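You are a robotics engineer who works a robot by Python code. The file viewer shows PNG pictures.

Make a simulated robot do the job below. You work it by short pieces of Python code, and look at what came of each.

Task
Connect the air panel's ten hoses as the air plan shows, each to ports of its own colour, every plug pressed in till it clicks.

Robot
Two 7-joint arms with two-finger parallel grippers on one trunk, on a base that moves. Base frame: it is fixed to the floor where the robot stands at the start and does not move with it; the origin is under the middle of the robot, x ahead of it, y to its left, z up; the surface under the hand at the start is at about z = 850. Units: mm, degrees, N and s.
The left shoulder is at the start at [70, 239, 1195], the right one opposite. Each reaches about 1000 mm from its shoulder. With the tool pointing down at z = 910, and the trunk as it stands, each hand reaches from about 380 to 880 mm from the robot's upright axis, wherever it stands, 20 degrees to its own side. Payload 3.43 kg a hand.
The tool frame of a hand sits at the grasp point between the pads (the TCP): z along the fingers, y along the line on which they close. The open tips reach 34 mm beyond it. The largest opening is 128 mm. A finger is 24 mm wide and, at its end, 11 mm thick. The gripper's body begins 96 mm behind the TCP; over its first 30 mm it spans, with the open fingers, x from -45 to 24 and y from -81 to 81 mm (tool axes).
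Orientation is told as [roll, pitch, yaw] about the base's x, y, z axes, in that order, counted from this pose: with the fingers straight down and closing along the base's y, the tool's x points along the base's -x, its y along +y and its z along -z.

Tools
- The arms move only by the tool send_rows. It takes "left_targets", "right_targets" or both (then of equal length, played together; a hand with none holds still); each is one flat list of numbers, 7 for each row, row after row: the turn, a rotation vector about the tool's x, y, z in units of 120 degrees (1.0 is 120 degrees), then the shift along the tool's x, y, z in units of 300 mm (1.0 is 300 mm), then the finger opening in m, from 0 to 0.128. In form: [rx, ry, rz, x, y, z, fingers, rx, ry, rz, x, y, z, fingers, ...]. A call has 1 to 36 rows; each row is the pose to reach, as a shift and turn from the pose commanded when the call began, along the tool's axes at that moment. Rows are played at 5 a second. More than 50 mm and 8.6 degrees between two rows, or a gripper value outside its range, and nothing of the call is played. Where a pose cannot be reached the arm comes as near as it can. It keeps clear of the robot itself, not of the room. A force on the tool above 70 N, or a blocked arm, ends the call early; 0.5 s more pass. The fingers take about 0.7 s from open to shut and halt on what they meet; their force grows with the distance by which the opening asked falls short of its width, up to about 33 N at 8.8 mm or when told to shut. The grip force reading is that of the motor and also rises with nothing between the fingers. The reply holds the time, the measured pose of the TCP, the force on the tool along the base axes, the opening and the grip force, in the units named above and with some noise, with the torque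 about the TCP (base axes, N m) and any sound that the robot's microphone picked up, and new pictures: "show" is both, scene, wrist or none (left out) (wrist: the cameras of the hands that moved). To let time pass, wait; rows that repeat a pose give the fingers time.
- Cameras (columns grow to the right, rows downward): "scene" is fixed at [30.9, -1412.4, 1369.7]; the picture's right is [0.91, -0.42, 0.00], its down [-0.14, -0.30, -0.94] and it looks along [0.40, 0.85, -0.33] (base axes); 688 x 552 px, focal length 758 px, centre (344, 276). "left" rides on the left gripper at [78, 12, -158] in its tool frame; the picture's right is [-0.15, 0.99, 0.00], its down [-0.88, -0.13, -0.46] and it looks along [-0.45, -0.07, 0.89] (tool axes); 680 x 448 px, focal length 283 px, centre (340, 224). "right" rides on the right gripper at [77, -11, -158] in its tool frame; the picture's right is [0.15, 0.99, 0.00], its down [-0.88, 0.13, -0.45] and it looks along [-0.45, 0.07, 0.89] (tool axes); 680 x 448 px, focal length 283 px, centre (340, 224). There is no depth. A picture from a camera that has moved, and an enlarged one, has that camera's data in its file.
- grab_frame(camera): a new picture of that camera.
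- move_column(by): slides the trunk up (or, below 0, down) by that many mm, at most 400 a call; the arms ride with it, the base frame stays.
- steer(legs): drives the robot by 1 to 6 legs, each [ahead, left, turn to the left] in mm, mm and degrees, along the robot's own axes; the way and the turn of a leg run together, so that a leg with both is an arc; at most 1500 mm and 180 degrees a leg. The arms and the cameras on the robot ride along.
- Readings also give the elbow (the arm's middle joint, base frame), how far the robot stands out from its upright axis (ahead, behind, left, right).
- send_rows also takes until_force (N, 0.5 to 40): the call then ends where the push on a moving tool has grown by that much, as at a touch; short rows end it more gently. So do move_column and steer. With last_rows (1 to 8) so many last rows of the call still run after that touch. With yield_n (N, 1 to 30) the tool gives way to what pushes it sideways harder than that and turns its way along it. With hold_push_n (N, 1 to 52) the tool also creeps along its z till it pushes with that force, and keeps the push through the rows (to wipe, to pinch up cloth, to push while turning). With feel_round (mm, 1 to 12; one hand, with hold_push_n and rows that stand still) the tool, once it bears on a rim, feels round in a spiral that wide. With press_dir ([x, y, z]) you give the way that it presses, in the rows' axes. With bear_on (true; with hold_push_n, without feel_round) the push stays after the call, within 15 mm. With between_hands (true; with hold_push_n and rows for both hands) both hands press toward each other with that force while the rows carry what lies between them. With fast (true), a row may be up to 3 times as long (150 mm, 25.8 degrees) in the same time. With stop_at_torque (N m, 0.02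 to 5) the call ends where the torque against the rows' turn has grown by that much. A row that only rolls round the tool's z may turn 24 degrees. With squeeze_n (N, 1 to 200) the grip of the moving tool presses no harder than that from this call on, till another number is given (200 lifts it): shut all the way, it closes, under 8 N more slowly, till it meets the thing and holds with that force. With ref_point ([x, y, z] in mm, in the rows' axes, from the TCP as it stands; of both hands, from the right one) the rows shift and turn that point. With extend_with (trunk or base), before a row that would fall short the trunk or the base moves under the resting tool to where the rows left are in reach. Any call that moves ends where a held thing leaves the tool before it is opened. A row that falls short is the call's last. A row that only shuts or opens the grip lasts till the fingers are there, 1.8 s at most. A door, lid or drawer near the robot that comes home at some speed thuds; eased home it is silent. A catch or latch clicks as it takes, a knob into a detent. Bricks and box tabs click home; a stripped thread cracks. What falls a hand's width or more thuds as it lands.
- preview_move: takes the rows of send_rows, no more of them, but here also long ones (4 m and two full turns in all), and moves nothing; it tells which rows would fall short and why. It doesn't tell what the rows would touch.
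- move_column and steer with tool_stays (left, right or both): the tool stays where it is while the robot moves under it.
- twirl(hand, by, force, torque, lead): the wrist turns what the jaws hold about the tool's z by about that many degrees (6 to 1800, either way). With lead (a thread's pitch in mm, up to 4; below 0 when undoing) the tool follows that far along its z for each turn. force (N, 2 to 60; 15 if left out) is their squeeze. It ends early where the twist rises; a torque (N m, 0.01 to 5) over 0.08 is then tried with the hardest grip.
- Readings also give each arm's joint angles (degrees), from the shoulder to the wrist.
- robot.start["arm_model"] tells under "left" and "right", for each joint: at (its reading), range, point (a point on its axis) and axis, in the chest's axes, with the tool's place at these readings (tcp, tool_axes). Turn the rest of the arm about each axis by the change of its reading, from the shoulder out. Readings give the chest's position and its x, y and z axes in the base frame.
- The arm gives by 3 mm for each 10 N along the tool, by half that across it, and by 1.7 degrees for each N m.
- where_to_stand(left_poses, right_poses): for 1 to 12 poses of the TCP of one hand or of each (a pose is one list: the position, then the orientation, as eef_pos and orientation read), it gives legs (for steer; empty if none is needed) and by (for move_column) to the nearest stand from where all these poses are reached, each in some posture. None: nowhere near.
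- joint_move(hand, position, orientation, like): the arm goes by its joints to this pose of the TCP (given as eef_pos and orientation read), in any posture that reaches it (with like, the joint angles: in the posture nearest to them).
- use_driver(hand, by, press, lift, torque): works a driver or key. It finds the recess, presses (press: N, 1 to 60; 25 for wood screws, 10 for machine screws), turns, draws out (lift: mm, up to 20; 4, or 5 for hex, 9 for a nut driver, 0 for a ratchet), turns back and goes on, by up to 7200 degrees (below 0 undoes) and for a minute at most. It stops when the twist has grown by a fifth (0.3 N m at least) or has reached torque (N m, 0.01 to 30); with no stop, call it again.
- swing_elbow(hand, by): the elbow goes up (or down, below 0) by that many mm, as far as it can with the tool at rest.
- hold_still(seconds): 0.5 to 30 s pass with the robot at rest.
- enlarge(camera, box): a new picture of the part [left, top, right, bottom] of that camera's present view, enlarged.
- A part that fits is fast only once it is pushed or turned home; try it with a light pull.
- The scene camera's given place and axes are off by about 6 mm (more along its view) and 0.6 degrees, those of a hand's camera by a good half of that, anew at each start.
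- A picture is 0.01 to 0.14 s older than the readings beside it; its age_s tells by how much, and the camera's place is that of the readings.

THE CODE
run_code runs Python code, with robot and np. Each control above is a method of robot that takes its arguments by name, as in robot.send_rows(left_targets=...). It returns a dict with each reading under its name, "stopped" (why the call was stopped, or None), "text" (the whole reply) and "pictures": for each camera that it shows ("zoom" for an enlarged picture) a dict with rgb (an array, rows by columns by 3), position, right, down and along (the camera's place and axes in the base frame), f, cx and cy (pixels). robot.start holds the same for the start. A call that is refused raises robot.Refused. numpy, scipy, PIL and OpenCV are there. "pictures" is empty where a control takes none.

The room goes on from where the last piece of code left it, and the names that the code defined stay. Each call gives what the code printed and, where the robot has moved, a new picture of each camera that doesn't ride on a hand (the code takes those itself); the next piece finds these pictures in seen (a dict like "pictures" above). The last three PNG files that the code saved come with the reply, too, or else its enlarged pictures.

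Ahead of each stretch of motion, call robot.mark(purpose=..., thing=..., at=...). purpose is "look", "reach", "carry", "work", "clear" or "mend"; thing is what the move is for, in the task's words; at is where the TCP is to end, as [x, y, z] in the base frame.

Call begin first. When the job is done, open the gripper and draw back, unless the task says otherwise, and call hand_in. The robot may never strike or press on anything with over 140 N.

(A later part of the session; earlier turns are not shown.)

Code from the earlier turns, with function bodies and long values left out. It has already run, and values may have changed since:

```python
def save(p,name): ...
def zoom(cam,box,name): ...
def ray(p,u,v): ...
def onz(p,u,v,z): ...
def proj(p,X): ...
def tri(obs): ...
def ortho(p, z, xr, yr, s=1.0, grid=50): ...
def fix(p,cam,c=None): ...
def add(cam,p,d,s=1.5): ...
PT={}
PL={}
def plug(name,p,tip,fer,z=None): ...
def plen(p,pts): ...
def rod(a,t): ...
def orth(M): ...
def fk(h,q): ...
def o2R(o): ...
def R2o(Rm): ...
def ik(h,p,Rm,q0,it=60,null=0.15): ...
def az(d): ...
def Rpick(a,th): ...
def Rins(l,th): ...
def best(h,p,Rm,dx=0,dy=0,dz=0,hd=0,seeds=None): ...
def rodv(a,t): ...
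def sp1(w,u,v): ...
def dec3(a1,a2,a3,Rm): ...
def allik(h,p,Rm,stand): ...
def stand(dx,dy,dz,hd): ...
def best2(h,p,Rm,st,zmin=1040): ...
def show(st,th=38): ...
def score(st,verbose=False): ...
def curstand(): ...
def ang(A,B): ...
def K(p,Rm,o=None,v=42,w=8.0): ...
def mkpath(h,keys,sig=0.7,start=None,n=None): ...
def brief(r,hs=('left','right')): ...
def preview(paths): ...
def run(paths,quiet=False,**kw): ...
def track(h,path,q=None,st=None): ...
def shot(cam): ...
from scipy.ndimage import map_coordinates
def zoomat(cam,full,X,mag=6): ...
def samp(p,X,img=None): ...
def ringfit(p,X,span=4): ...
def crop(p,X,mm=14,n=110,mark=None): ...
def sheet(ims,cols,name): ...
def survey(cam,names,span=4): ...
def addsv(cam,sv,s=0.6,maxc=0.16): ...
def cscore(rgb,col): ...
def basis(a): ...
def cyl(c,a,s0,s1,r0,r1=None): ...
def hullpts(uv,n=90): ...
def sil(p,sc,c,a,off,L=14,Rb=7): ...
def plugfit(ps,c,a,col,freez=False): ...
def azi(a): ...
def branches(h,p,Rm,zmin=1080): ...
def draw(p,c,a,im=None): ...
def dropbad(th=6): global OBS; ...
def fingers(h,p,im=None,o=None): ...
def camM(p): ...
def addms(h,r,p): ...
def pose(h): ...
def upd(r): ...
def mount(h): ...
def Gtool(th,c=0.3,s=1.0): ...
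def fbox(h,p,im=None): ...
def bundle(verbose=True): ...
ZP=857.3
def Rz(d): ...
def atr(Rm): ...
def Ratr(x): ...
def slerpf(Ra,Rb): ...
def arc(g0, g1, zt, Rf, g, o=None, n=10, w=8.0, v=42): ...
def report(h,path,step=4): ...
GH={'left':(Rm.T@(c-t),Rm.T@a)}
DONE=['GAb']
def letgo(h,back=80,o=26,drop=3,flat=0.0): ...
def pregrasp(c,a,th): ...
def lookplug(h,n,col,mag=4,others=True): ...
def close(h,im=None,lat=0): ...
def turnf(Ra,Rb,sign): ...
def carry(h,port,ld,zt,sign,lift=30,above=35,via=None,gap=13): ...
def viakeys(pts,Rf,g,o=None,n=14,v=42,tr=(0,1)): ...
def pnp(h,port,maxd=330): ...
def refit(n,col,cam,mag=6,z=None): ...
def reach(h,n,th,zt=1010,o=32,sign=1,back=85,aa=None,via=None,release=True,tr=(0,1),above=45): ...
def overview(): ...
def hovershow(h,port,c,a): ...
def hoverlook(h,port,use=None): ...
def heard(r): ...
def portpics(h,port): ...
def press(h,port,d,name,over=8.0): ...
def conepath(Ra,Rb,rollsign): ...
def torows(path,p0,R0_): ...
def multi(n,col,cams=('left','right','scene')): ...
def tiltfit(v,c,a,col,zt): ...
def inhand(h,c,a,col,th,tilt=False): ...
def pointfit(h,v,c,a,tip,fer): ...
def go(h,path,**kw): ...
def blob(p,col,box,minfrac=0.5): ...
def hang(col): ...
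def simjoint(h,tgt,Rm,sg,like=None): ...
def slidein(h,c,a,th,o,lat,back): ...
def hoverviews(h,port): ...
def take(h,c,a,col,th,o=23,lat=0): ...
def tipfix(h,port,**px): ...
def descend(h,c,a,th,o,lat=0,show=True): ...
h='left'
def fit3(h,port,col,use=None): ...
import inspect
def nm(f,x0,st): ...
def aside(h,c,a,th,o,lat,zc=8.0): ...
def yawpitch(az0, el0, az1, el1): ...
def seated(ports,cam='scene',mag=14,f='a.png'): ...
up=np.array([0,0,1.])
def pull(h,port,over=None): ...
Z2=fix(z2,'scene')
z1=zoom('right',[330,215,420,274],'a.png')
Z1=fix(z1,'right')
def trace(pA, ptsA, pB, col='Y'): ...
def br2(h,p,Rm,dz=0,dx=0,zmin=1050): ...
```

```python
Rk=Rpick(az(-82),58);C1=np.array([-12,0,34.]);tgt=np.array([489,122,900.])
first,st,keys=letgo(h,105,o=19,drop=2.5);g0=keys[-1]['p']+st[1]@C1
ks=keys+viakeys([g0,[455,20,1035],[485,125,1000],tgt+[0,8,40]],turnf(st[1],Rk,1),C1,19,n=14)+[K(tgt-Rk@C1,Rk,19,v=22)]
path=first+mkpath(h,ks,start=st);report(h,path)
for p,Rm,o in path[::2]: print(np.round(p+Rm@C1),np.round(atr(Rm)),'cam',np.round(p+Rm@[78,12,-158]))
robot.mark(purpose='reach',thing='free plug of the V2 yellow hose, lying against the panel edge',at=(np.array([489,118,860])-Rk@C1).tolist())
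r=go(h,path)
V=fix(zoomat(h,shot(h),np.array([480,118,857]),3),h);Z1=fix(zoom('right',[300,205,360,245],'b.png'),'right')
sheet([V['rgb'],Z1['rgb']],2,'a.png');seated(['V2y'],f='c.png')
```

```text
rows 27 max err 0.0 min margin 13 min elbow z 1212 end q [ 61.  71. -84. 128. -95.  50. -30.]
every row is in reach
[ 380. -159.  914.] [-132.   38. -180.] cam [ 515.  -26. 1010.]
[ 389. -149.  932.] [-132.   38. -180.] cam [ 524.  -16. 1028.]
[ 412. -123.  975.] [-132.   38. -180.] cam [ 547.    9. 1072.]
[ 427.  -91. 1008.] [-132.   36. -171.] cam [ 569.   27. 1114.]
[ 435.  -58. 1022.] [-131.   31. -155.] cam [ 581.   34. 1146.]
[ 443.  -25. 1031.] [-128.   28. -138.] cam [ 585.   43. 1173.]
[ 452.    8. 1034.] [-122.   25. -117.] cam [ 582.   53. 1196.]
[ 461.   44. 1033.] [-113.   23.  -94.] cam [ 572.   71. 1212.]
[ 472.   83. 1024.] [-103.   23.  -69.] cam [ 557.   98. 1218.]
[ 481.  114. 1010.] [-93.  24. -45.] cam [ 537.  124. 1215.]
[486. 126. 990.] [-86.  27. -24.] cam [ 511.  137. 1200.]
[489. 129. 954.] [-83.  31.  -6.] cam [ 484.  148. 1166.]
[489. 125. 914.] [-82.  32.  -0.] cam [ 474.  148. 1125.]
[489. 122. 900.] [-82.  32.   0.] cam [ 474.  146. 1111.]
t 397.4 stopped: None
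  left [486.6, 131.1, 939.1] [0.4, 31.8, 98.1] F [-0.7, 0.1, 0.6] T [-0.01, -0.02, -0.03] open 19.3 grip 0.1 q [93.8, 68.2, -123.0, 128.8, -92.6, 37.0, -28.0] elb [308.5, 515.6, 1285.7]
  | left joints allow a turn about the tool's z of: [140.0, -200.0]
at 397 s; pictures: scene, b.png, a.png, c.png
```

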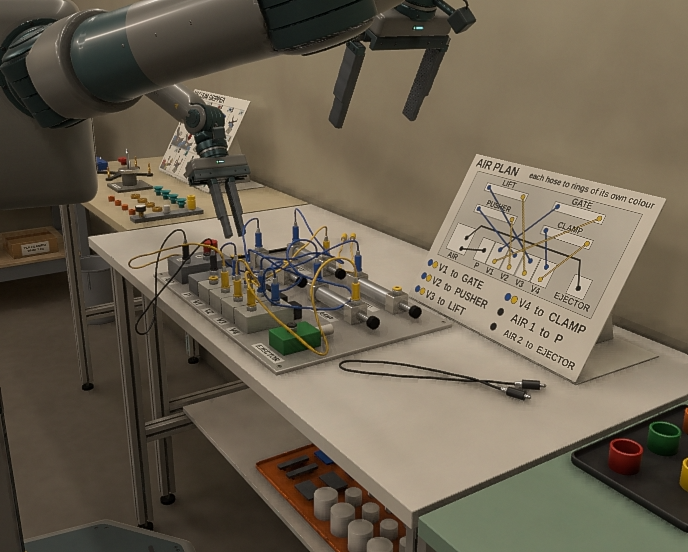

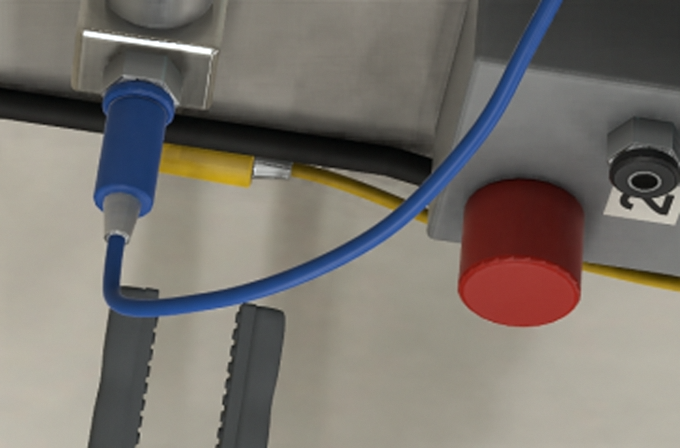

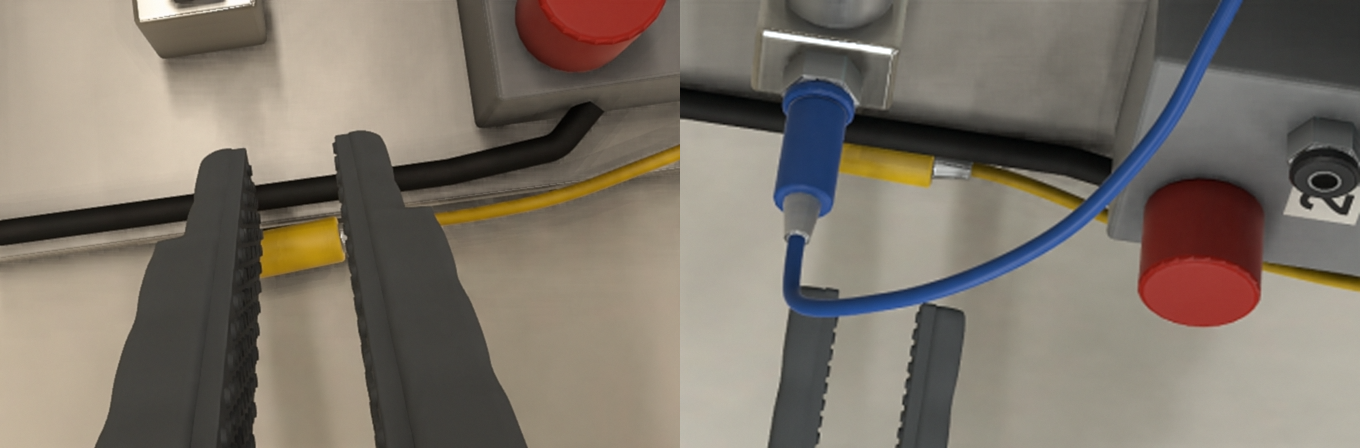

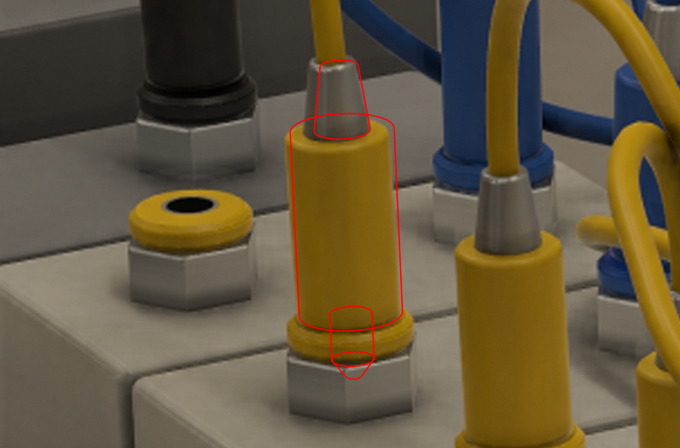

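```python
E=az(8);N=az(98)
p_r=onz(V,340,240,ZP);p_m=onz(V,264,254,ZP);print('plug rear',p_r,'mid',p_m,'n',N@p_r,N@p_m)
for z in (859,861,863): print(z,'supply n: left',N@onz(V,300,191,z),'right',N@onz(Z1,250,143,z))
print('plug n right cam',N@onz(Z1,210,180,ZP+4.5))
for dx in (-100,-160):
    print('dx',dx)
    for pos,aa,th in (((490,175),30,45),((480,185),42,45),((480,185),42,40)):
        pg,pre,Rp=pregrasp(np.array([*pos,ZP]),az(aa),th);print(pos,aa,th,br2('left',pg,Rp,0,dx))
    pg,pre,Rp=pregrasp(np.array([799,171,ZP]),az(60),38);print('Y3',br2('left',pg,Rp,0,dx))
    for hh,port,ld in (('left','PUy',60),('left','GAy',70),('left','V1y',42),('left','A2',0),('right','EJ',-30),('right','A2',-40)):
        Ri=Rins(az(ld),38);print(hh,port,br2(hh,PT[port]+[0,0,20]-Ri@Gtool(38),Ri,0,dx))
    pg,pre,Rp=pregrasp(*PL['K2b'],38);print('K2b',br2('right',pg,Rp,0,dx))
```

```text
plug rear [479.95 122.65 857.3 ] mid [502.68 127.07 857.3 ] n 54.658857367900126 55.86881626787426
859 supply n: left 38.65140497819986 right 48.25132089467684
861 supply n: left 38.938365537184254 right 45.52411376100883
863 supply n: left 39.225326096168665 right 42.79690662734083
plug n right cam 63.46497067622077
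dx -100
(490, 175) 30 45  8 [  89   33 -139  129 -155   91  148]  ||  14 [  78   41 -123  129   21  -97  -46]
(480, 185) 42 45 14 [  83   35 -128  127 -148  100  149]  ||  14 [  83   35 -128  127   32 -100  -31]
(480, 185) 42 40 11 [  83   31 -133  127 -149  104  155]  ||  11 [  83   31 -133  127   31 -104  -25]
Y3 29 [  76    7 -115   43 -133   78  116]  ||  31 [ 70   8 -95  43  30 -83 -70]
left PUy 48 [ 78  31 -95  81 -61  66 100]  ||  45 [ 74  31 -89  81 115 -70 -78]
left GAy 12 [ 77 -10 -89  22 -60  73  94]  ||  12 [ 77 -10 -89  22 120 -73 -86]
left V1y 39 [ 66  31 -83 105 -75  75 109]  ||  39 [ 66  31 -83 105 105 -75 -71]
left A2 30 [  89   27 -114   92  -57   84   56]  ||  30 [  89   27 -114   92  123  -84 -124]
right EJ 34 [  87   46 -111   90  -55   80   64]  ||  34 [  87   46 -111   90  125  -80 -116]
right A2 33 [ 74  11 -91  87 -70  69 109]  ||  33 [ 74  11 -91  87 110 -69 -71]
K2b 17 [  85   44 -125   88 -147   74  128]  ||  35 [  73   48 -105   88   26  -80  -63]
dx -160
(490, 175) 30 45 11 [  88   35 -133  120 -152   85  138]  ||  23 [  81   39 -122  120   25  -89  -50]
(480, 185) 42 45 18 [  85   34 -127  118 -145   93  143]  ||  20 [  85   34 -127  118   35  -93  -37]
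(480, 185) 42 40 15 [  86   30 -131  118 -147   96  149]  ||  16 [  82   32 -126  118   31  -99  -35]
Y3 -  ||  -
left PUy 44 [ 80  24 -99  65 -53  71  90]  ||  41 [ 78  24 -93  65 122 -73 -88]
left GAy -  ||  -
left V1y 47 [ 79  28 -99  93 -62  68  97]  ||  45 [ 79  28 -99  93 118 -68 -83]
left A2 27 [  91   22 -118   78  -53   88   47]  ||  27 [  91   22 -118   78  127  -88 -133]
right EJ 30 [  87   39 -113   75  -51   85   56]  ||  30 [  87   39 -113   75  129  -85 -124]
right A2 30 [ 74   7 -88  74 -68  76 100]  ||  30 [ 74   7 -88  74 112 -76 -80]
K2b 21 [  84   38 -126   74 -142   67  123]  ||  40 [  71   42 -100   74   27  -75  -69]
at 397 s; pictures: none, as the robot has not moved
```

```python
cp=p_r+E*13;cp=cp+N*(55.3-N@cp)
ap=cp-N*6.2;ap[2]=861.3
robot.mark(purpose='work',thing='free yellow plug, raked away from the panel edge',at=(ap+N*10-Rk@C1).tolist())
path=mkpath(h,[K(ap+up*14-Rk@C1,Rk,0,v=9),K(ap+up*4-Rk@C1,Rk,0,v=5)],sig=0.35)+[(ap+up*z-Rk@C1,Rk,0) for z in (2.5,1.2,0,-1.2,-2.4)]
r=run({h:path},until_force=3,quiet=True);t,Rm=pose(h);A0=t+Rm@C1;print(r['stopped'],r[h+'_force'],'apex',A0,N@A0)
V=fix(zoomat(h,shot(h),cp,5),h);Z1=fix(zoom('right',[305,205,345,232],'b.png'),'right')
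sheet([V['rgb'],Z1['rgb'][:448]],2,'a.png')
```

```text
stopped in row 12 (left hand): the force on the tool changed by as much as was asked; the commanded pose now lies on the row's line, as far along as the tool got [0.4, -0.3, -0.7] apex [495.31 117.67 861.7 ] 47.59100709079624
at 401 s; pictures: scene, b.png, a.png
```

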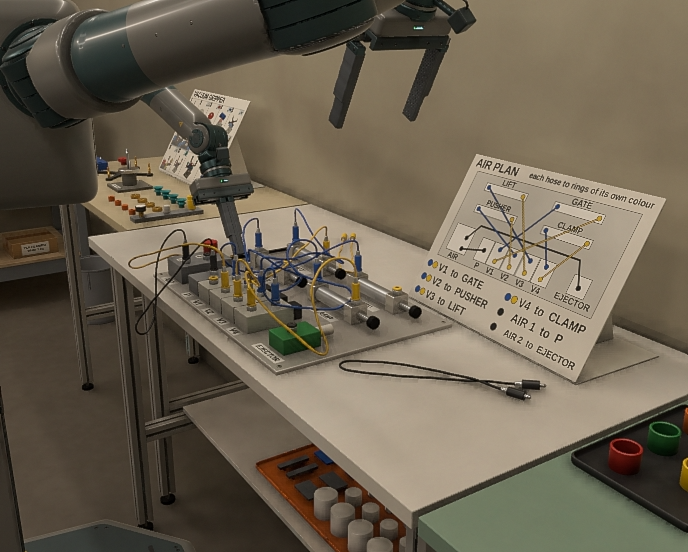

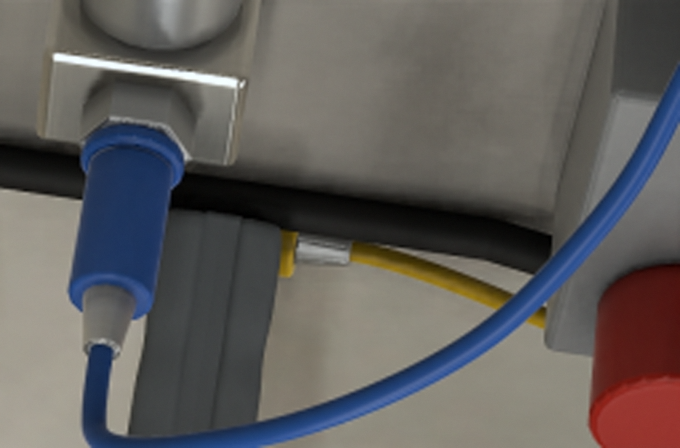

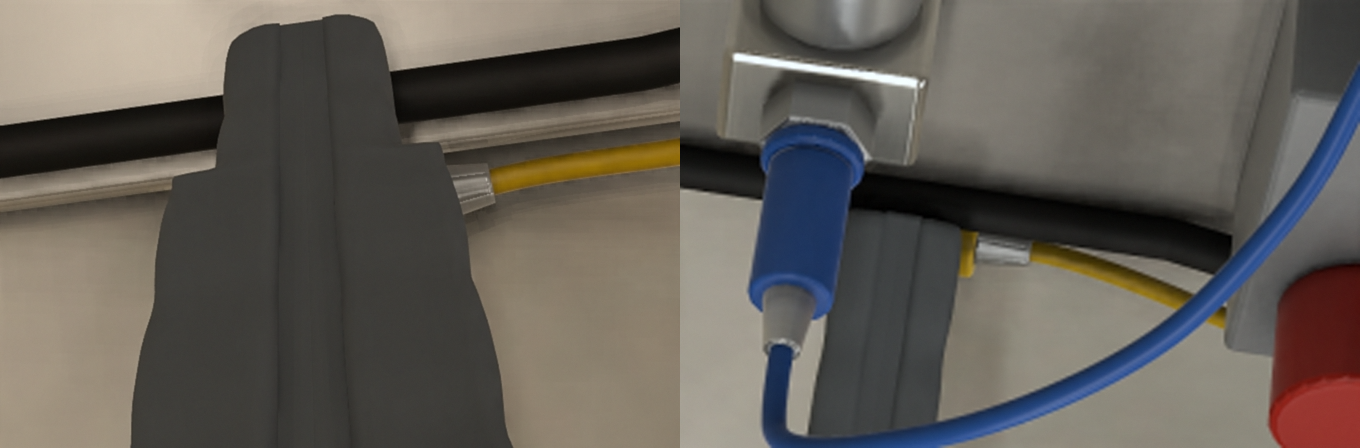

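```python
steps=[(2,861.0,58),(4.5,859.6,58),(8,858.8,61),(13,858.3,66),(20,857.5,72),(28,855.5,76),(37,854,78),(46,853.5,78),(54,853.5,78),(58,853.5,78)]
path=[]
for dn,z,th_ in steps:
    Rr=Rpick(az(-82+dn*0.35),th_);X=A0+N*dn-E*(dn**2/330);X[2]=z;path.append((X-Rr@C1,Rr,0))
robot.mark(purpose='work',thing='free yellow plug, raked away from the panel edge',at=path[-1][0].tolist())
r=go(h,path,until_force=9)
t,Rm=pose(h);print(t+Rm@C1)
V=fix(zoomat(h,shot(h),t+Rm@C1,3),h);Z1=fix(zoom('right',[300,212,360,252],'b.png'),'right')
sheet([V['rgb'],Z1['rgb'][:448]],2,'a.png')
```

```text
t 403.7 stopped: None
  left [475.5, 169.0, 889.5] [0.0, 12.2, 118.6] F [0.4, -0.2, 0.4] T [0.01, -0.01, 0.01] open 0.0 grip 26.1 q [88.4, 63.1, -121.8, 132.3, -118.0, 54.8, 15.1] elb [339.8, 498.3, 1268.0]
  | left joints allow a turn about the tool's z of: [190.0, -160.0]
[474.74 173.68 854.26]
at 404 s; pictures: scene, b.png, a.png
```

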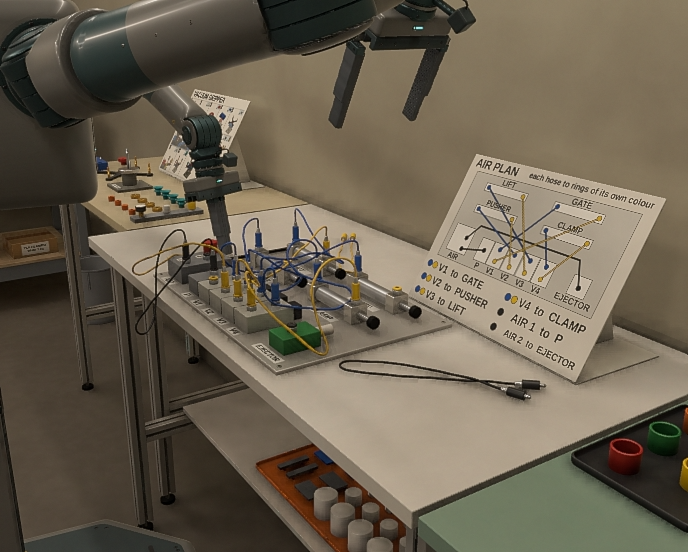

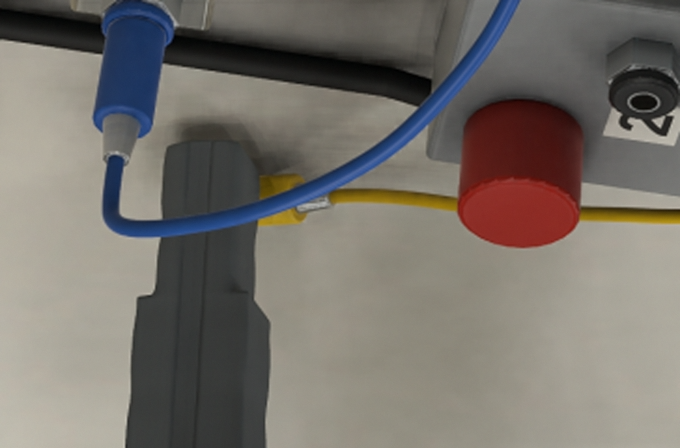

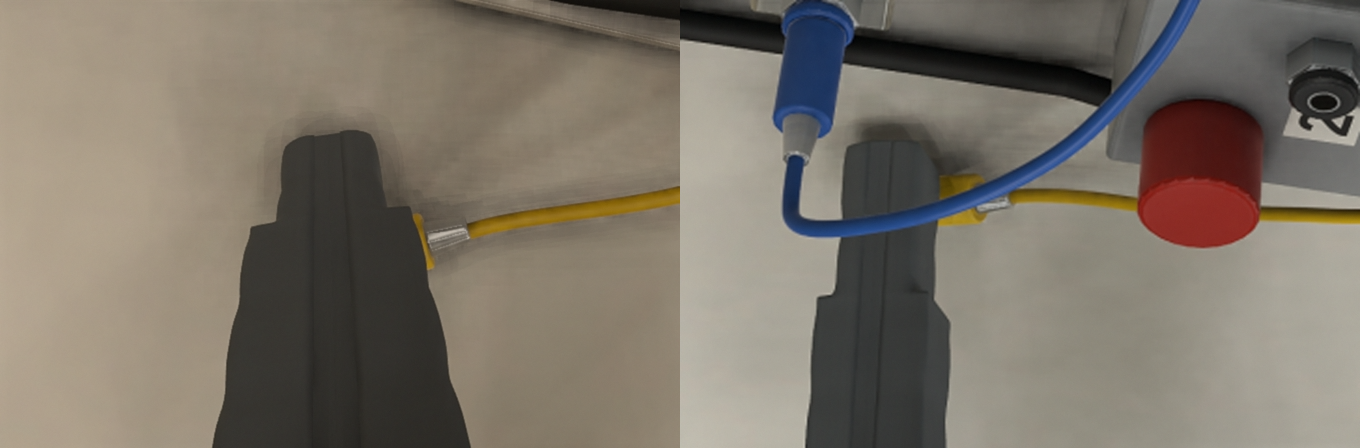

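```python
t,Rm=pose(h);A0=t+Rm@C1;Rr=Rpick(az(-35),74);X=A0+[0,-4,62]
path=mkpath(h,[K(t+[0,-2.5,14],Rm,4,v=12),K(X-Rr@C1,Rr,26,v=22)],sig=0.5);report(h,path)
robot.mark(purpose='reach',thing='free plug of the V2 yellow hose',at=(np.array([462,175,ZP])-Rpick(az(35),45)@Gtool(45)).tolist())
r=go(h,path)
if r:
    r=upd(robot.steer(legs=[[-100,0,0]],tool_stays='both'));print(r['text'])
V=fix(zoomat(h,shot(h),np.array([462,175,857]),3),h);Z1=fix(zoom('right',[300,212,360,252],'b.png'),'right')
sheet([V['rgb'],Z1['rgb'][:448]],2,'a.png')
```

```text
rows 7 max err 0.0 min margin 4 min elbow z 1233 end q [  72.   69.  -93.  140. -120.   70.   40.]
every row is in reach
t 405.8 stopped: None
  left [474.1, 168.7, 951.1] [-0.2, 16.0, 144.8] F [-0.1, 0.0, -0.3] T [-0.03, 0.03, 0.04] open 26.3 grip 0.0 q [91.6, 67.1, -115.7, 141.4, -121.1, 63.2, 46.0] elb [316.2, 511.1, 1277.9]
  | left joints allow a turn about the tool's z of: [230.0, -130.0]
time: 408.6
left_eef_pos: [476.6, 169.6, 951.1]
left_orientation: [-0.2, 15.9, 144.8]
left_force: [0.4, 0.7, -0.3]
left_wrist_torque: [-0.03, 0.0, 0.0]
left_opening: 26.3
left_grip_force: 0.1
left_joint angles: [93.1, 59.9, -113.7, 124.7, -111.0, 58.6, 35.4]
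left_elbow: [262.7, 482.6, 1289.2]
right_eef_pos: [560.2, -403.4, 1245.7]
right_orientation: [-0.1, -27.4, 100.2]
right_force: [0.5, 0.4, -0.3]
right_wrist_torque: [0.01, 0.0, -0.01]
right_opening: 126.8
right_grip_force: 0.1
right_joint angles: [113.3, 52.7, -100.2, 87.7, 128.2, -86.9, -64.2]
right_elbow: [282.7, -673.8, 1395.3]
trunk travel left (down, up): [-771.0, 169.0]
robot x, y, heading: [-46.7, -113.3, -0.1]
stands out: [701.0, 299.0, 674.0, 638.0]
chest position: [-44.1, -110.8, 1291.3]
chest axes: [[1.0, -0.0023, -0.0041], [0.0023, 1.0, 0.0001], [0.0041, -0.0001, 1.0]]
at 409 s; pictures: scene, b.png, a.png
```

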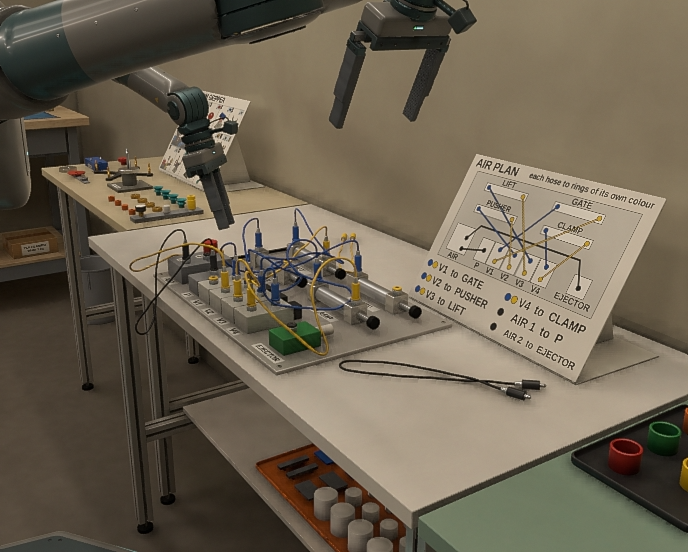

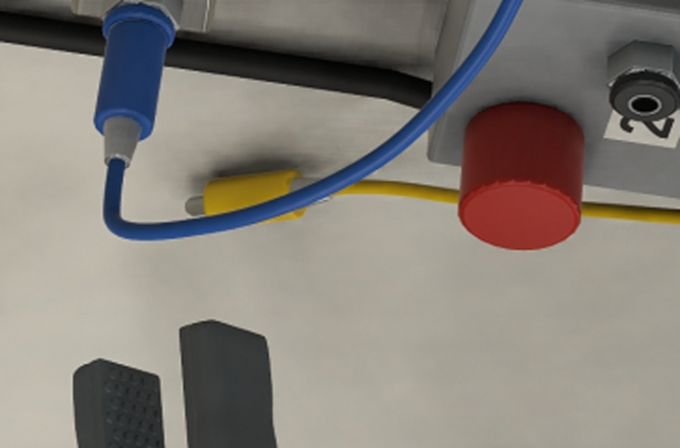

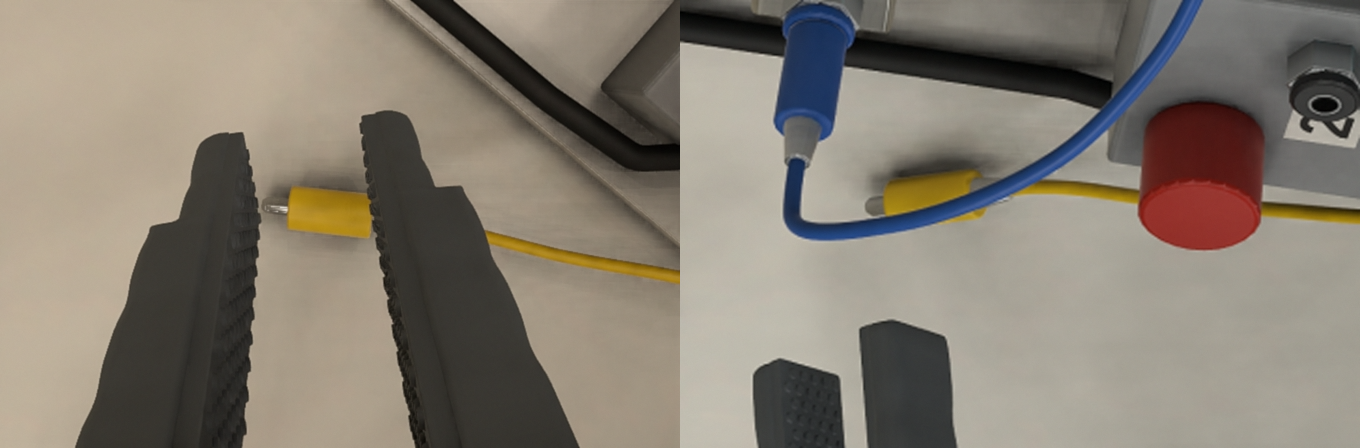

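```python
tp=onz(V,264,208,ZP);rr=onz(V,371,217,ZP);a=(tp-rr)/np.linalg.norm(tp-rr);c=rr+a*13
c,a,s=plugfit([V],c,a,'Y');print(c,azi(a),s);PL['Y1a']=(c,a)
def obst(extra=()):
    O={}
    def cylp(x,y,r,z0,z1): return np.array([[x+r*np.cos(u),y+r*np.sin(u),z] for u in np.linspace(0,2*np.pi,12,endpoint=False) for z in np.linspace(z0,z1,4)]+[[x,y,z1]])
    O['button']=cylp(410,62,16,895,926)
    for p_ in list(DONE)+list(extra): O[p_]=np.vstack([cylp(*PT[p_][:2],7,PT[p_][2],PT[p_][2]+26),cylp(*PT[p_][:2],3.5,PT[p_][2]+26,PT[p_][2]+36)])
    return O
def clear(p,Rm,o,skip=(),n=4):
    boxes={'body':([-45,-81,-126],[24,81,-96]),'back':([-45,-65,-230],[45,65,-126]),'fing':([-12,-o/2-17,-96],[12,o/2+17,-9]),'tip':([-12,-o/2-11,-9],[12,o/2+11,34]),'cam':([55,-15,-185],[102,35,-140])}
    res=[]
    for k,P_ in obst().items():
        if k in skip: continue
        Q=(P_-p)@Rm
        dd={b:np.linalg.norm(np.maximum(0,np.maximum(np.array(lo)-Q,Q-np.array(hi))),axis=1).min() for b,(lo,hi) in boxes.items()}
        b=min(dd,key=dd.get);res.append((round(dd[b],1),k,b))
    return sorted(res)[:n]
for th in (42,46,50):
    pg,pre,Rp=pregrasp(c,a,th);print(th,clear(pg,Rp,24),br2(h,pg,Rp))
for th in (44,48):
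  for ld in (40,50,60,70,80):
    Ri=Rins(az(ld),th);print('PUy',th,ld,clear(PT['PUy']+[0,0,13]-Ri@Gtool(th,s=3),Ri,12.5))
```

```text
[467.33 174.73 857.3 ] 41.0 0.6319475769996643
42 [(np.float64(0.0), 'button', 'body'), (np.float64(18.4), 'A1', 'back'), (np.float64(59.1), 'PUb', 'body'), (np.float64(65.8), 'P', 'back')] 11 [  83   30 -133  129 -148  104  156]  ||  11 [  83   30 -133  129   32 -104  -24]
46 [(np.float64(0.0), 'button', 'body'), (np.float64(31.8), 'A1', 'back'), (np.float64(57.4), 'PUb', 'body'), (np.float64(74.1), 'P', 'body')] 14 [  83   34 -129  129 -147  101  151]  ||  14 [  83   34 -129  129   33 -101  -29]
50 [(np.float64(3.8), 'button', 'body'), (np.float64(44.8), 'A1', 'back'), (np.float64(56.0), 'PUb', 'body'), (np.float64(82.1), 'P', 'body')] 15 [  81   38 -124  129 -146   98  145]  ||  15 [  81   38 -124  129   34  -98  -35]
PUy 44 40 [(np.float64(29.6), 'LIy', 'fing'), (np.float64(55.5), 'LIb', 'back'), (np.float64(67.5), 'PUb', 'body'), (np.float64(90.0), 'CLb', 'tip')]
PUy 44 50 [(np.float64(36.4), 'LIy', 'fing'), (np.float64(51.1), 'LIb', 'cam'), (np.float64(54.8), 'PUb', 'body'), (np.float64(91.0), 'CLb', 'tip')]
PUy 44 60 [(np.float64(42.8), 'LIy', 'fing'), (np.float64(45.7), 'LIb', 'cam'), (np.float64(49.1), 'PUb', 'body'), (np.float64(92.6), 'CLb', 'tip')]
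PUy 44 70 [(np.float64(46.6), 'LIb', 'cam'), (np.float64(48.5), 'PUb', 'body'), (np.float64(49.5), 'LIy', 'fing'), (np.float64(92.7), 'V1b', 'tip')]
PUy 44 80 [(np.float64(48.8), 'PUb', 'body'), (np.float64(51.8), 'LIb', 'cam'), (np.float64(56.6), 'LIy', 'fing'), (np.float64(80.7), 'button', 'body')]
PUy 48 40 [(np.float64(26.3), 'LIy', 'fing'), (np.float64(44.9), 'LIb', 'back'), (np.float64(64.9), 'PUb', 'body'), (np.float64(90.0), 'CLb', 'tip')]
PUy 48 50 [(np.float64(34.4), 'LIy', 'fing'), (np.float64(44.7), 'LIb', 'back'), (np.float64(49.9), 'PUb', 'body'), (np.float64(91.0), 'CLb', 'tip')]
PUy 48 60 [(np.float64(38.8), 'LIb', 'cam'), (np.float64(41.8), 'LIy', 'fing'), (np.float64(42.1), 'PUb', 'body'), (np.float64(92.6), 'CLb', 'tip')]
PUy 48 70 [(np.float64(39.7), 'LIb', 'cam'), (np.float64(40.2), 'PUb', 'body'), (np.float64(49.3), 'LIy', 'fing'), (np.float64(91.8), 'button', 'body')]
PUy 48 80 [(np.float64(40.3), 'PUb', 'body'), (np.float64(44.7), 'LIb', 'back'), (np.float64(56.4), 'LIy', 'fing'), (np.float64(74.6), 'button', 'body')]
at 409 s; pictures: none, as the robot has not moved
```

```python
TH=52;aa=az(34);cg=c-aa*5
pg,pre,Rp=pregrasp(cg,aa,TH);pre=pg-aa*4+up*24
t,Rm=pose(h);path=mkpath(h,[K(pre+up*8,slerpf(Rm,Rp)(0.8),26),K(pre,Rp,26,v=20)]);report(h,path)
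print([clear(p,R_,o,n=1)[0][0] for p,R_,o in path],clear(pg,Rp,24))
robot.mark(purpose='reach',thing='free plug of the V2 yellow hose',at=pg.tolist())
r=go(h,path)
c,a=lookplug(h,'Y1a','Y')
z2=zoom('scene',[160,170,270,280],'b.png')
```

```text
rows 12 max err 0.0 min margin 8 min elbow z 1153 end q [  66.   46. -101.  134. -153.  105.  124.]
every row is in reach
[np.float64(85.1), np.float64(81.6), np.float64(76.3), np.float64(71.7), np.float64(67.6), np.float64(63.3), np.float64(55.6), np.float64(47.2), np.float64(40.3), np.float64(34.7), np.float64(31.7), np.float64(30.9)] [(np.float64(6.9), 'button', 'body'), (np.float64(42.0), 'A1', 'back'), (np.float64(67.1), 'PUb', 'body'), (np.float64(84.6), 'P', 'body')]
t 411.3 stopped: None
  left [447.2, 161.7, 908.7] [-0.2, 37.9, -146.1] F [0.6, -0.4, 0.3] T [0.02, -0.02, 0.02] open 26.3 grip 0.0 q [70.7, 45.4, -106.0, 135.4, -151.0, 103.9, 127.8] elb [324.6, 411.4, 1171.4]
  | left joints allow a turn about the tool's z of: [330.0, -70.0]
Y1a was [467.33 174.73 857.3 ] 41.0 now [467.01 175.57 857.3 ] 42.4 score 0.65
at 411 s; pictures: scene, pf.png, b.png
```

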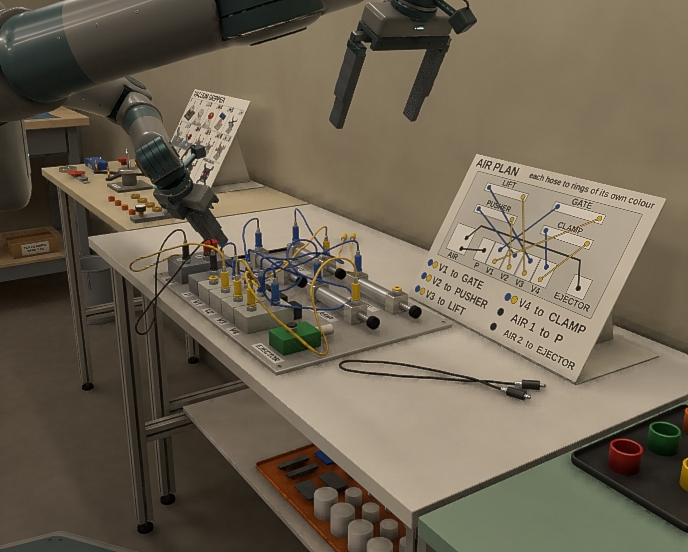

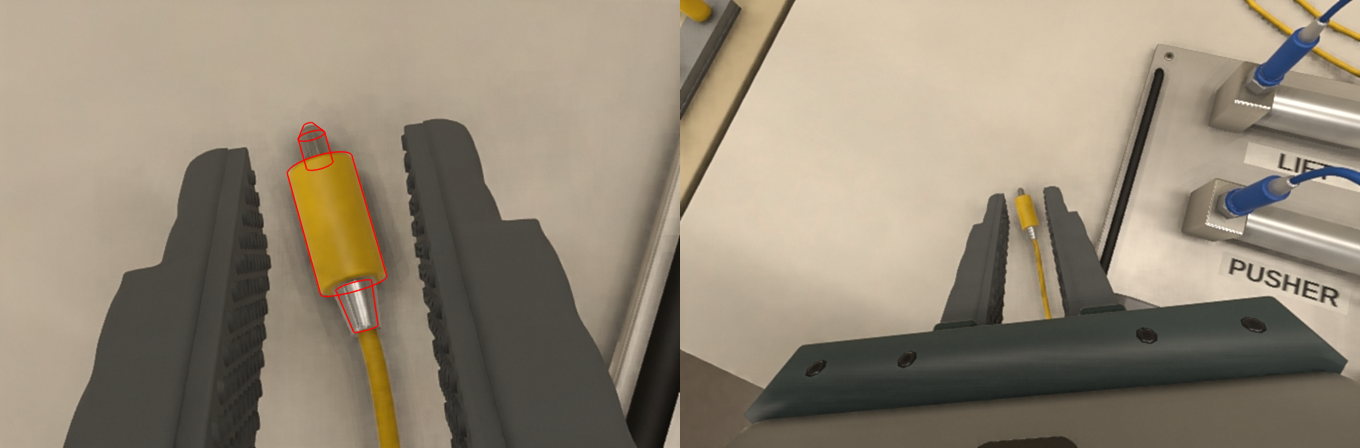

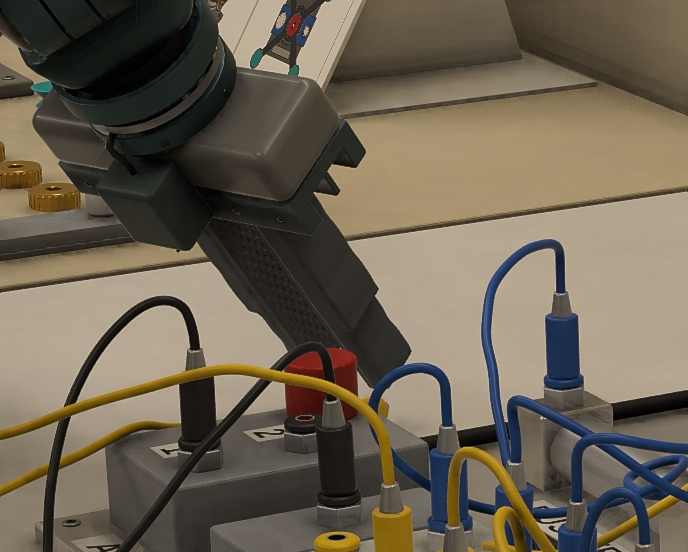

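```python
aa=az(36)
descend(h,c-a*5,aa,TH,24);im=inhand(h,c,a,'Y',TH);close(h,im);print(GH[h])
z2=zoom('scene',[160,170,270,280],'b.png')
```

```text
down: stopped [-1.9  -1.06  0.64] F [-0.2, -0.1, -0.3] C1 z 850.4
tilt fit 10.1 0.57 flat score 0.69
in tool [-3.42 -0.54 32.13] [ 0.78 -0.1   0.61]
closed 12.9 32.6 [0.0, 0.6, 0.7]
(array([-3.42,  0.  , 32.13]), array([0.79, 0.  , 0.62]))
at 415 s; pictures: scene, pf.png, b.png
```

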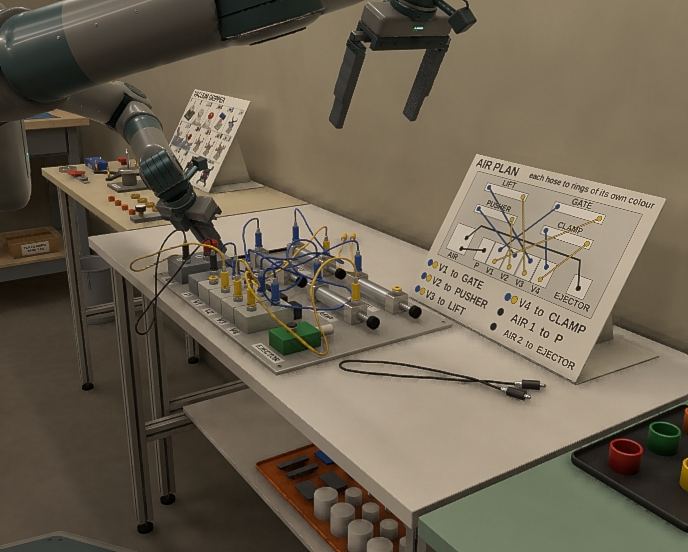

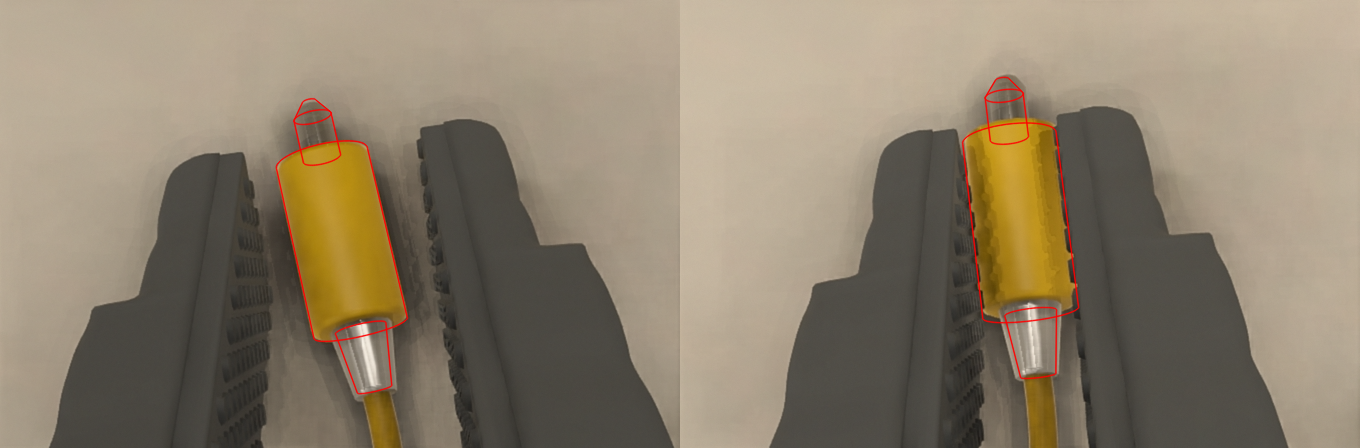

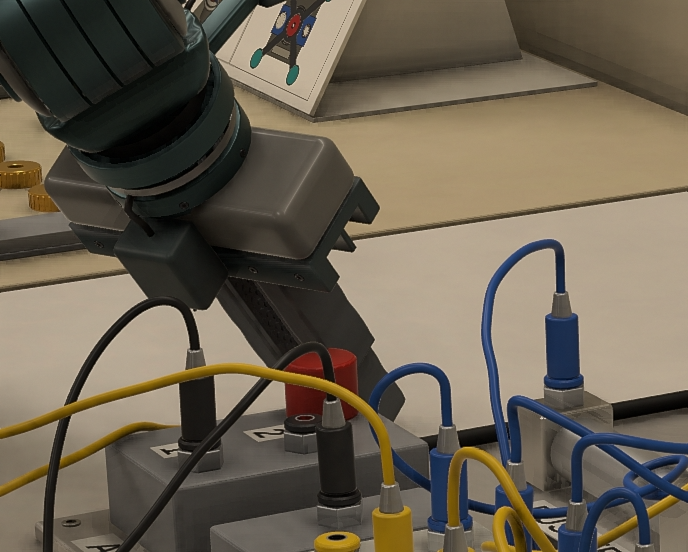

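```python
g,at=GH[h];g=g+at*0.4;GH[h]=(g,at);t,Rm=pose(h);c=t+Rm@g;th=np.degrees(np.arctan2(at[0],at[2]))
hov=PT['PUy']+[0,0,36]
for ld,tr in ((50,(0,0.4)),(50,(0,0.3))):
    Ri=Rins(az(ld),th);Rf=slerpf(Rm,Ri)
    ks=[K(t+[0,0,35],Rm,0,v=22)]+viakeys([c+[0,0,35],[440,150,1050],[385,60,1230],[440,-50,1290],[570,-125,1220],[585,-115,1090],hov+[8,-8,50]],Rf,g,n=24,tr=tr)+[K(hov-Ri@g,Ri,0,v=20)]
    path=mkpath(h,ks);report(h,path);print([int(x[2]) for x in track(h,path)])
print([clear(p,R_,12.5,n=1)[0][0] for p,R_,o in path])
print(min(np.linalg.norm(p-pose('right')[0]) for p,R_,o in path))
```

```text
rows 31 max err 0.0 min margin 8 min elbow z 1164 end q [ 76.  26. -93.  65. -45.  80.  79.]
every row is in reach
[11, 10, 8, 8, 10, 13, 17, 21, 25, 25, 25, 25, 26, 27, 29, 29, 29, 28, 27, 25, 23, 23, 24, 26, 28, 30, 32, 34, 34, 34, 34]
rows 34 max err 0.0 min margin 9 min elbow z 1163 end q [ 76.  26. -93.  65. -45.  80.  79.]
every row is in reach
[11, 10, 8, 9, 11, 14, 17, 22, 26, 27, 26, 25, 24, 24, 25, 27, 28, 29, 29, 29, 28, 26, 24, 23, 23, 25, 26, 28, 30, 33, 34, 34, 34, 34]
[np.float64(14.2), np.float64(33.2), np.float64(63.1), np.float64(80.2), np.float64(89.5), np.float64(93.9), np.float64(103.6), np.float64(117.1), np.float64(133.3), np.float64(151.3), np.float64(167.2), np.float64(182.5), np.float64(199.6), np.float64(221.7), np.float64(248.3), np.float64(272.3), np.float64(295.1), np.float64(315.4), np.float64(333.3), np.float64(339.0), np.float64(333.5), np.float64(322.2), np.float64(298.1), np.float64(268.6), np.float64(231.9), np.float64(193.1), np.float64(155.4), np.float64(119.4), np.float64(89.8), np.float64(70.8), np.float64(56.8), np.float64(46.9), np.float64(42.8), np.float64(42.1)]
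304.2082555455985
at 415 s; pictures: scene
```

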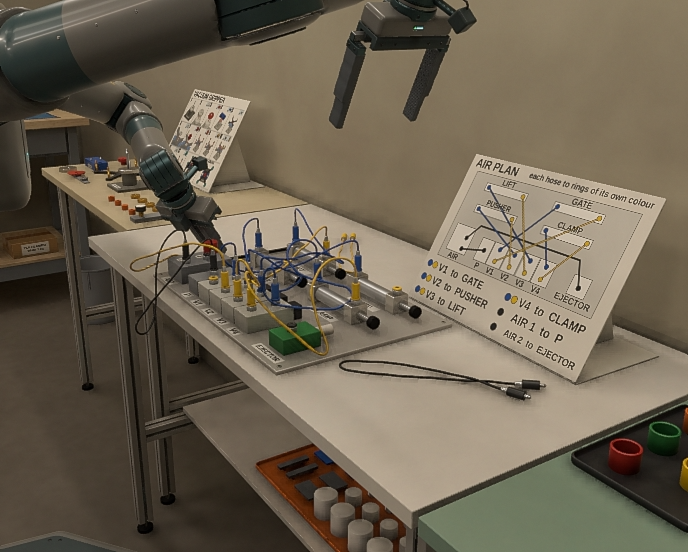

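```python
Ri=Rins(az(50),th);Rf=slerpf(Rm,Ri)
topG=np.array([395,10,1275.])
ks=[K(t+[0,0,35],Rm,0,v=22)]+viakeys([c+[0,0,35],[440,150,1050],[392,70,1210],topG],Rf,g,n=12,tr=(0,0.9))
path=mkpath(h,ks);report(h,path)
robot.mark(purpose='carry',thing='yellow hose plug to PUSHER yellow port',at=(hov-Ri@g).tolist())
r=go(h,path)
z2=zoom('scene',[110,40,360,310],'b.png')
```

```text
rows 17 max err 0.0 min margin 8 min elbow z 1163 end q [104.  49. -86. 103. -28.  85. 109.]
every row is in reach
t 418.8 stopped: None
  left [411.7, 30.6, 1293.2] [0.0, -52.0, -129.9] F [0.0, 0.6, -1.2] T [-0.03, -0.03, 0.02] open 12.9 grip 33.3 q [91.1, 46.9, -67.6, 103.8, -35.2, 90.0, 118.6] elb [334.5, 418.9, 1310.0]
  | left joints allow a turn about the tool's z of: [310.0, -100.0]
at 419 s; pictures: scene, b.png
```

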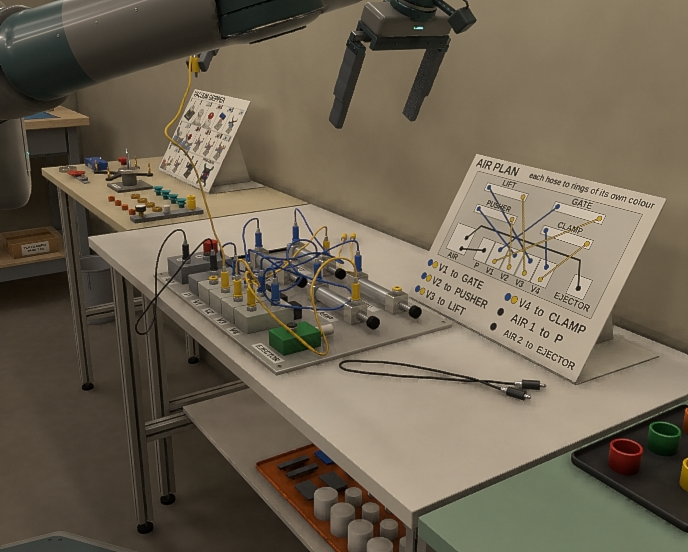

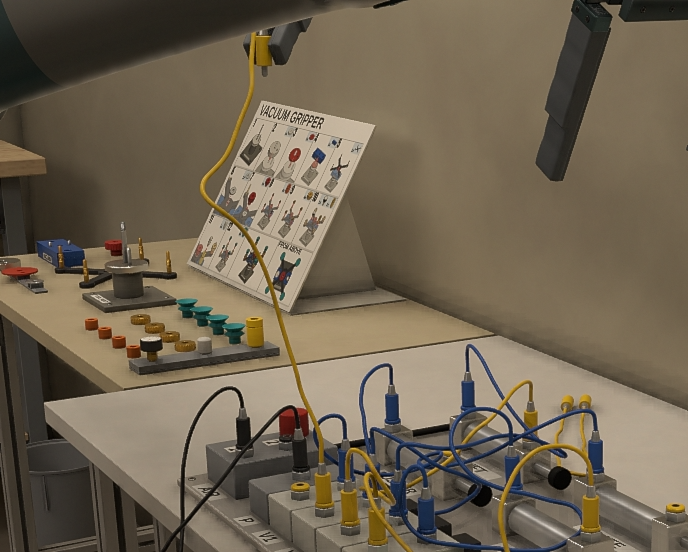

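```python
t,Rm=pose(h);c=t+Rm@g
ks=viakeys([c,[490,-75,1255],[595,-135,1170],[595,-120,1070],hov+[10,-10,48]],slerpf(Rm,Ri),g,n=16)+[K(hov-Ri@g,Ri,0,v=20)]
path=mkpath(h,ks);report(h,path)
r=go(h,path)
d=hoverlook(h,'PUy');z1=zoom('right',[250,110,430,260],'b.png')
```

```text
rows 17 max err 0.0 min margin 21 min elbow z 1185 end q [ 75.  26. -92.  65. -46.  81.  80.]
every row is in reach
t 423.8 stopped: None
  left [556.1, -48.4, 955.7] [0.0, -52.0, -129.9] F [0.2, 0.8, 0.1] T [0.03, -0.01, -0.02] open 12.9 grip 32.7 q [68.8, 25.9, -79.4, 66.8, -55.8, 85.5, 84.9] elb [392.9, 285.5, 1149.3]
  | left joints allow a turn about the tool's z of: [260.0, -120.0]
 ring left 0.01 [ 0.68 -1.02  0.74] ok
 ring scene 0.659 [ 0.77 -0.19  0.3 ] BAD
 ring right 0.028 [-0.7   0.67  0.81] ok
 depth scene 1.0 score 0.45 0.01
 depth right 0.25 score 0.49 -0.07
lambda 0.5 port - tip [ -0.75  -1.17 -11.  ] axis [ 0.  0. -1.]
at 424 s; pictures: scene, pf.png, b.png
```

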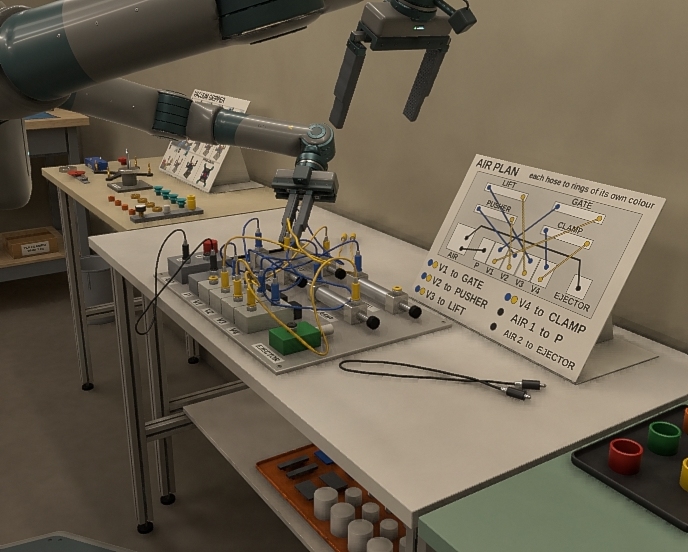

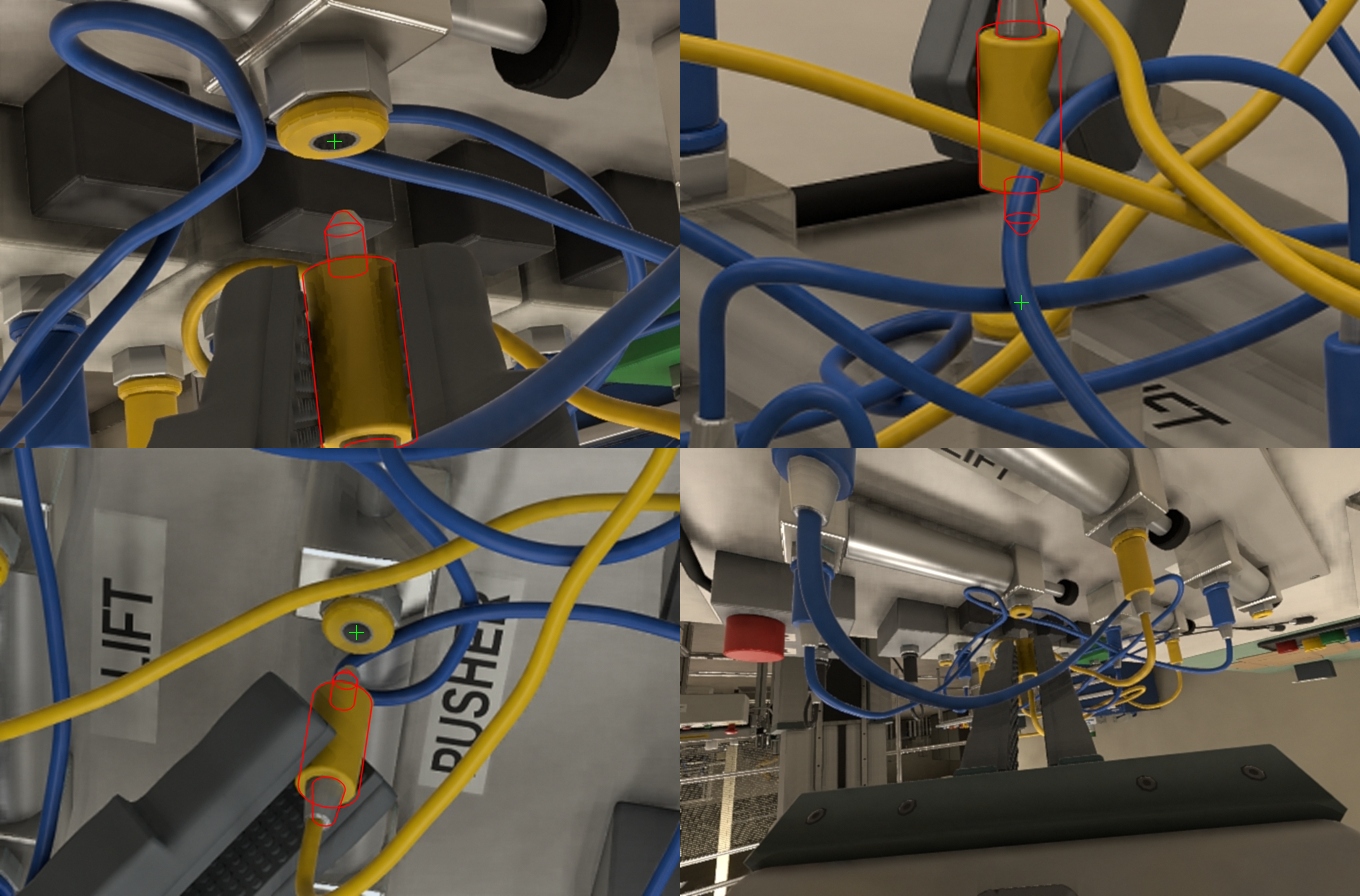

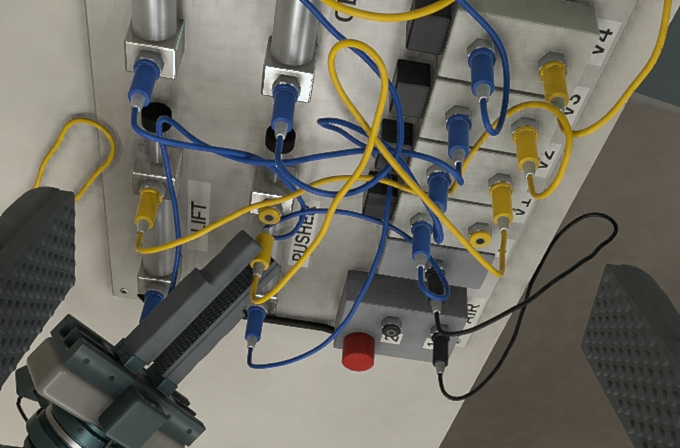

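```python
ok=press(h,'PUy',d,'yellow hose plug into PUSHER yellow port',over=9.5);print(ok)
seated(['PUy'],cam='right',mag=14,f='a.png')
```

```text
press: stopped None sank 21.5 of 20.5 F [-5.4, 2.6, 20.5] ['heard: snap']
pull: F [-1.8, 1.0, 1.0] rose 1.9 []
True
at 427 s; pictures: scene, pf.png, a.png
```

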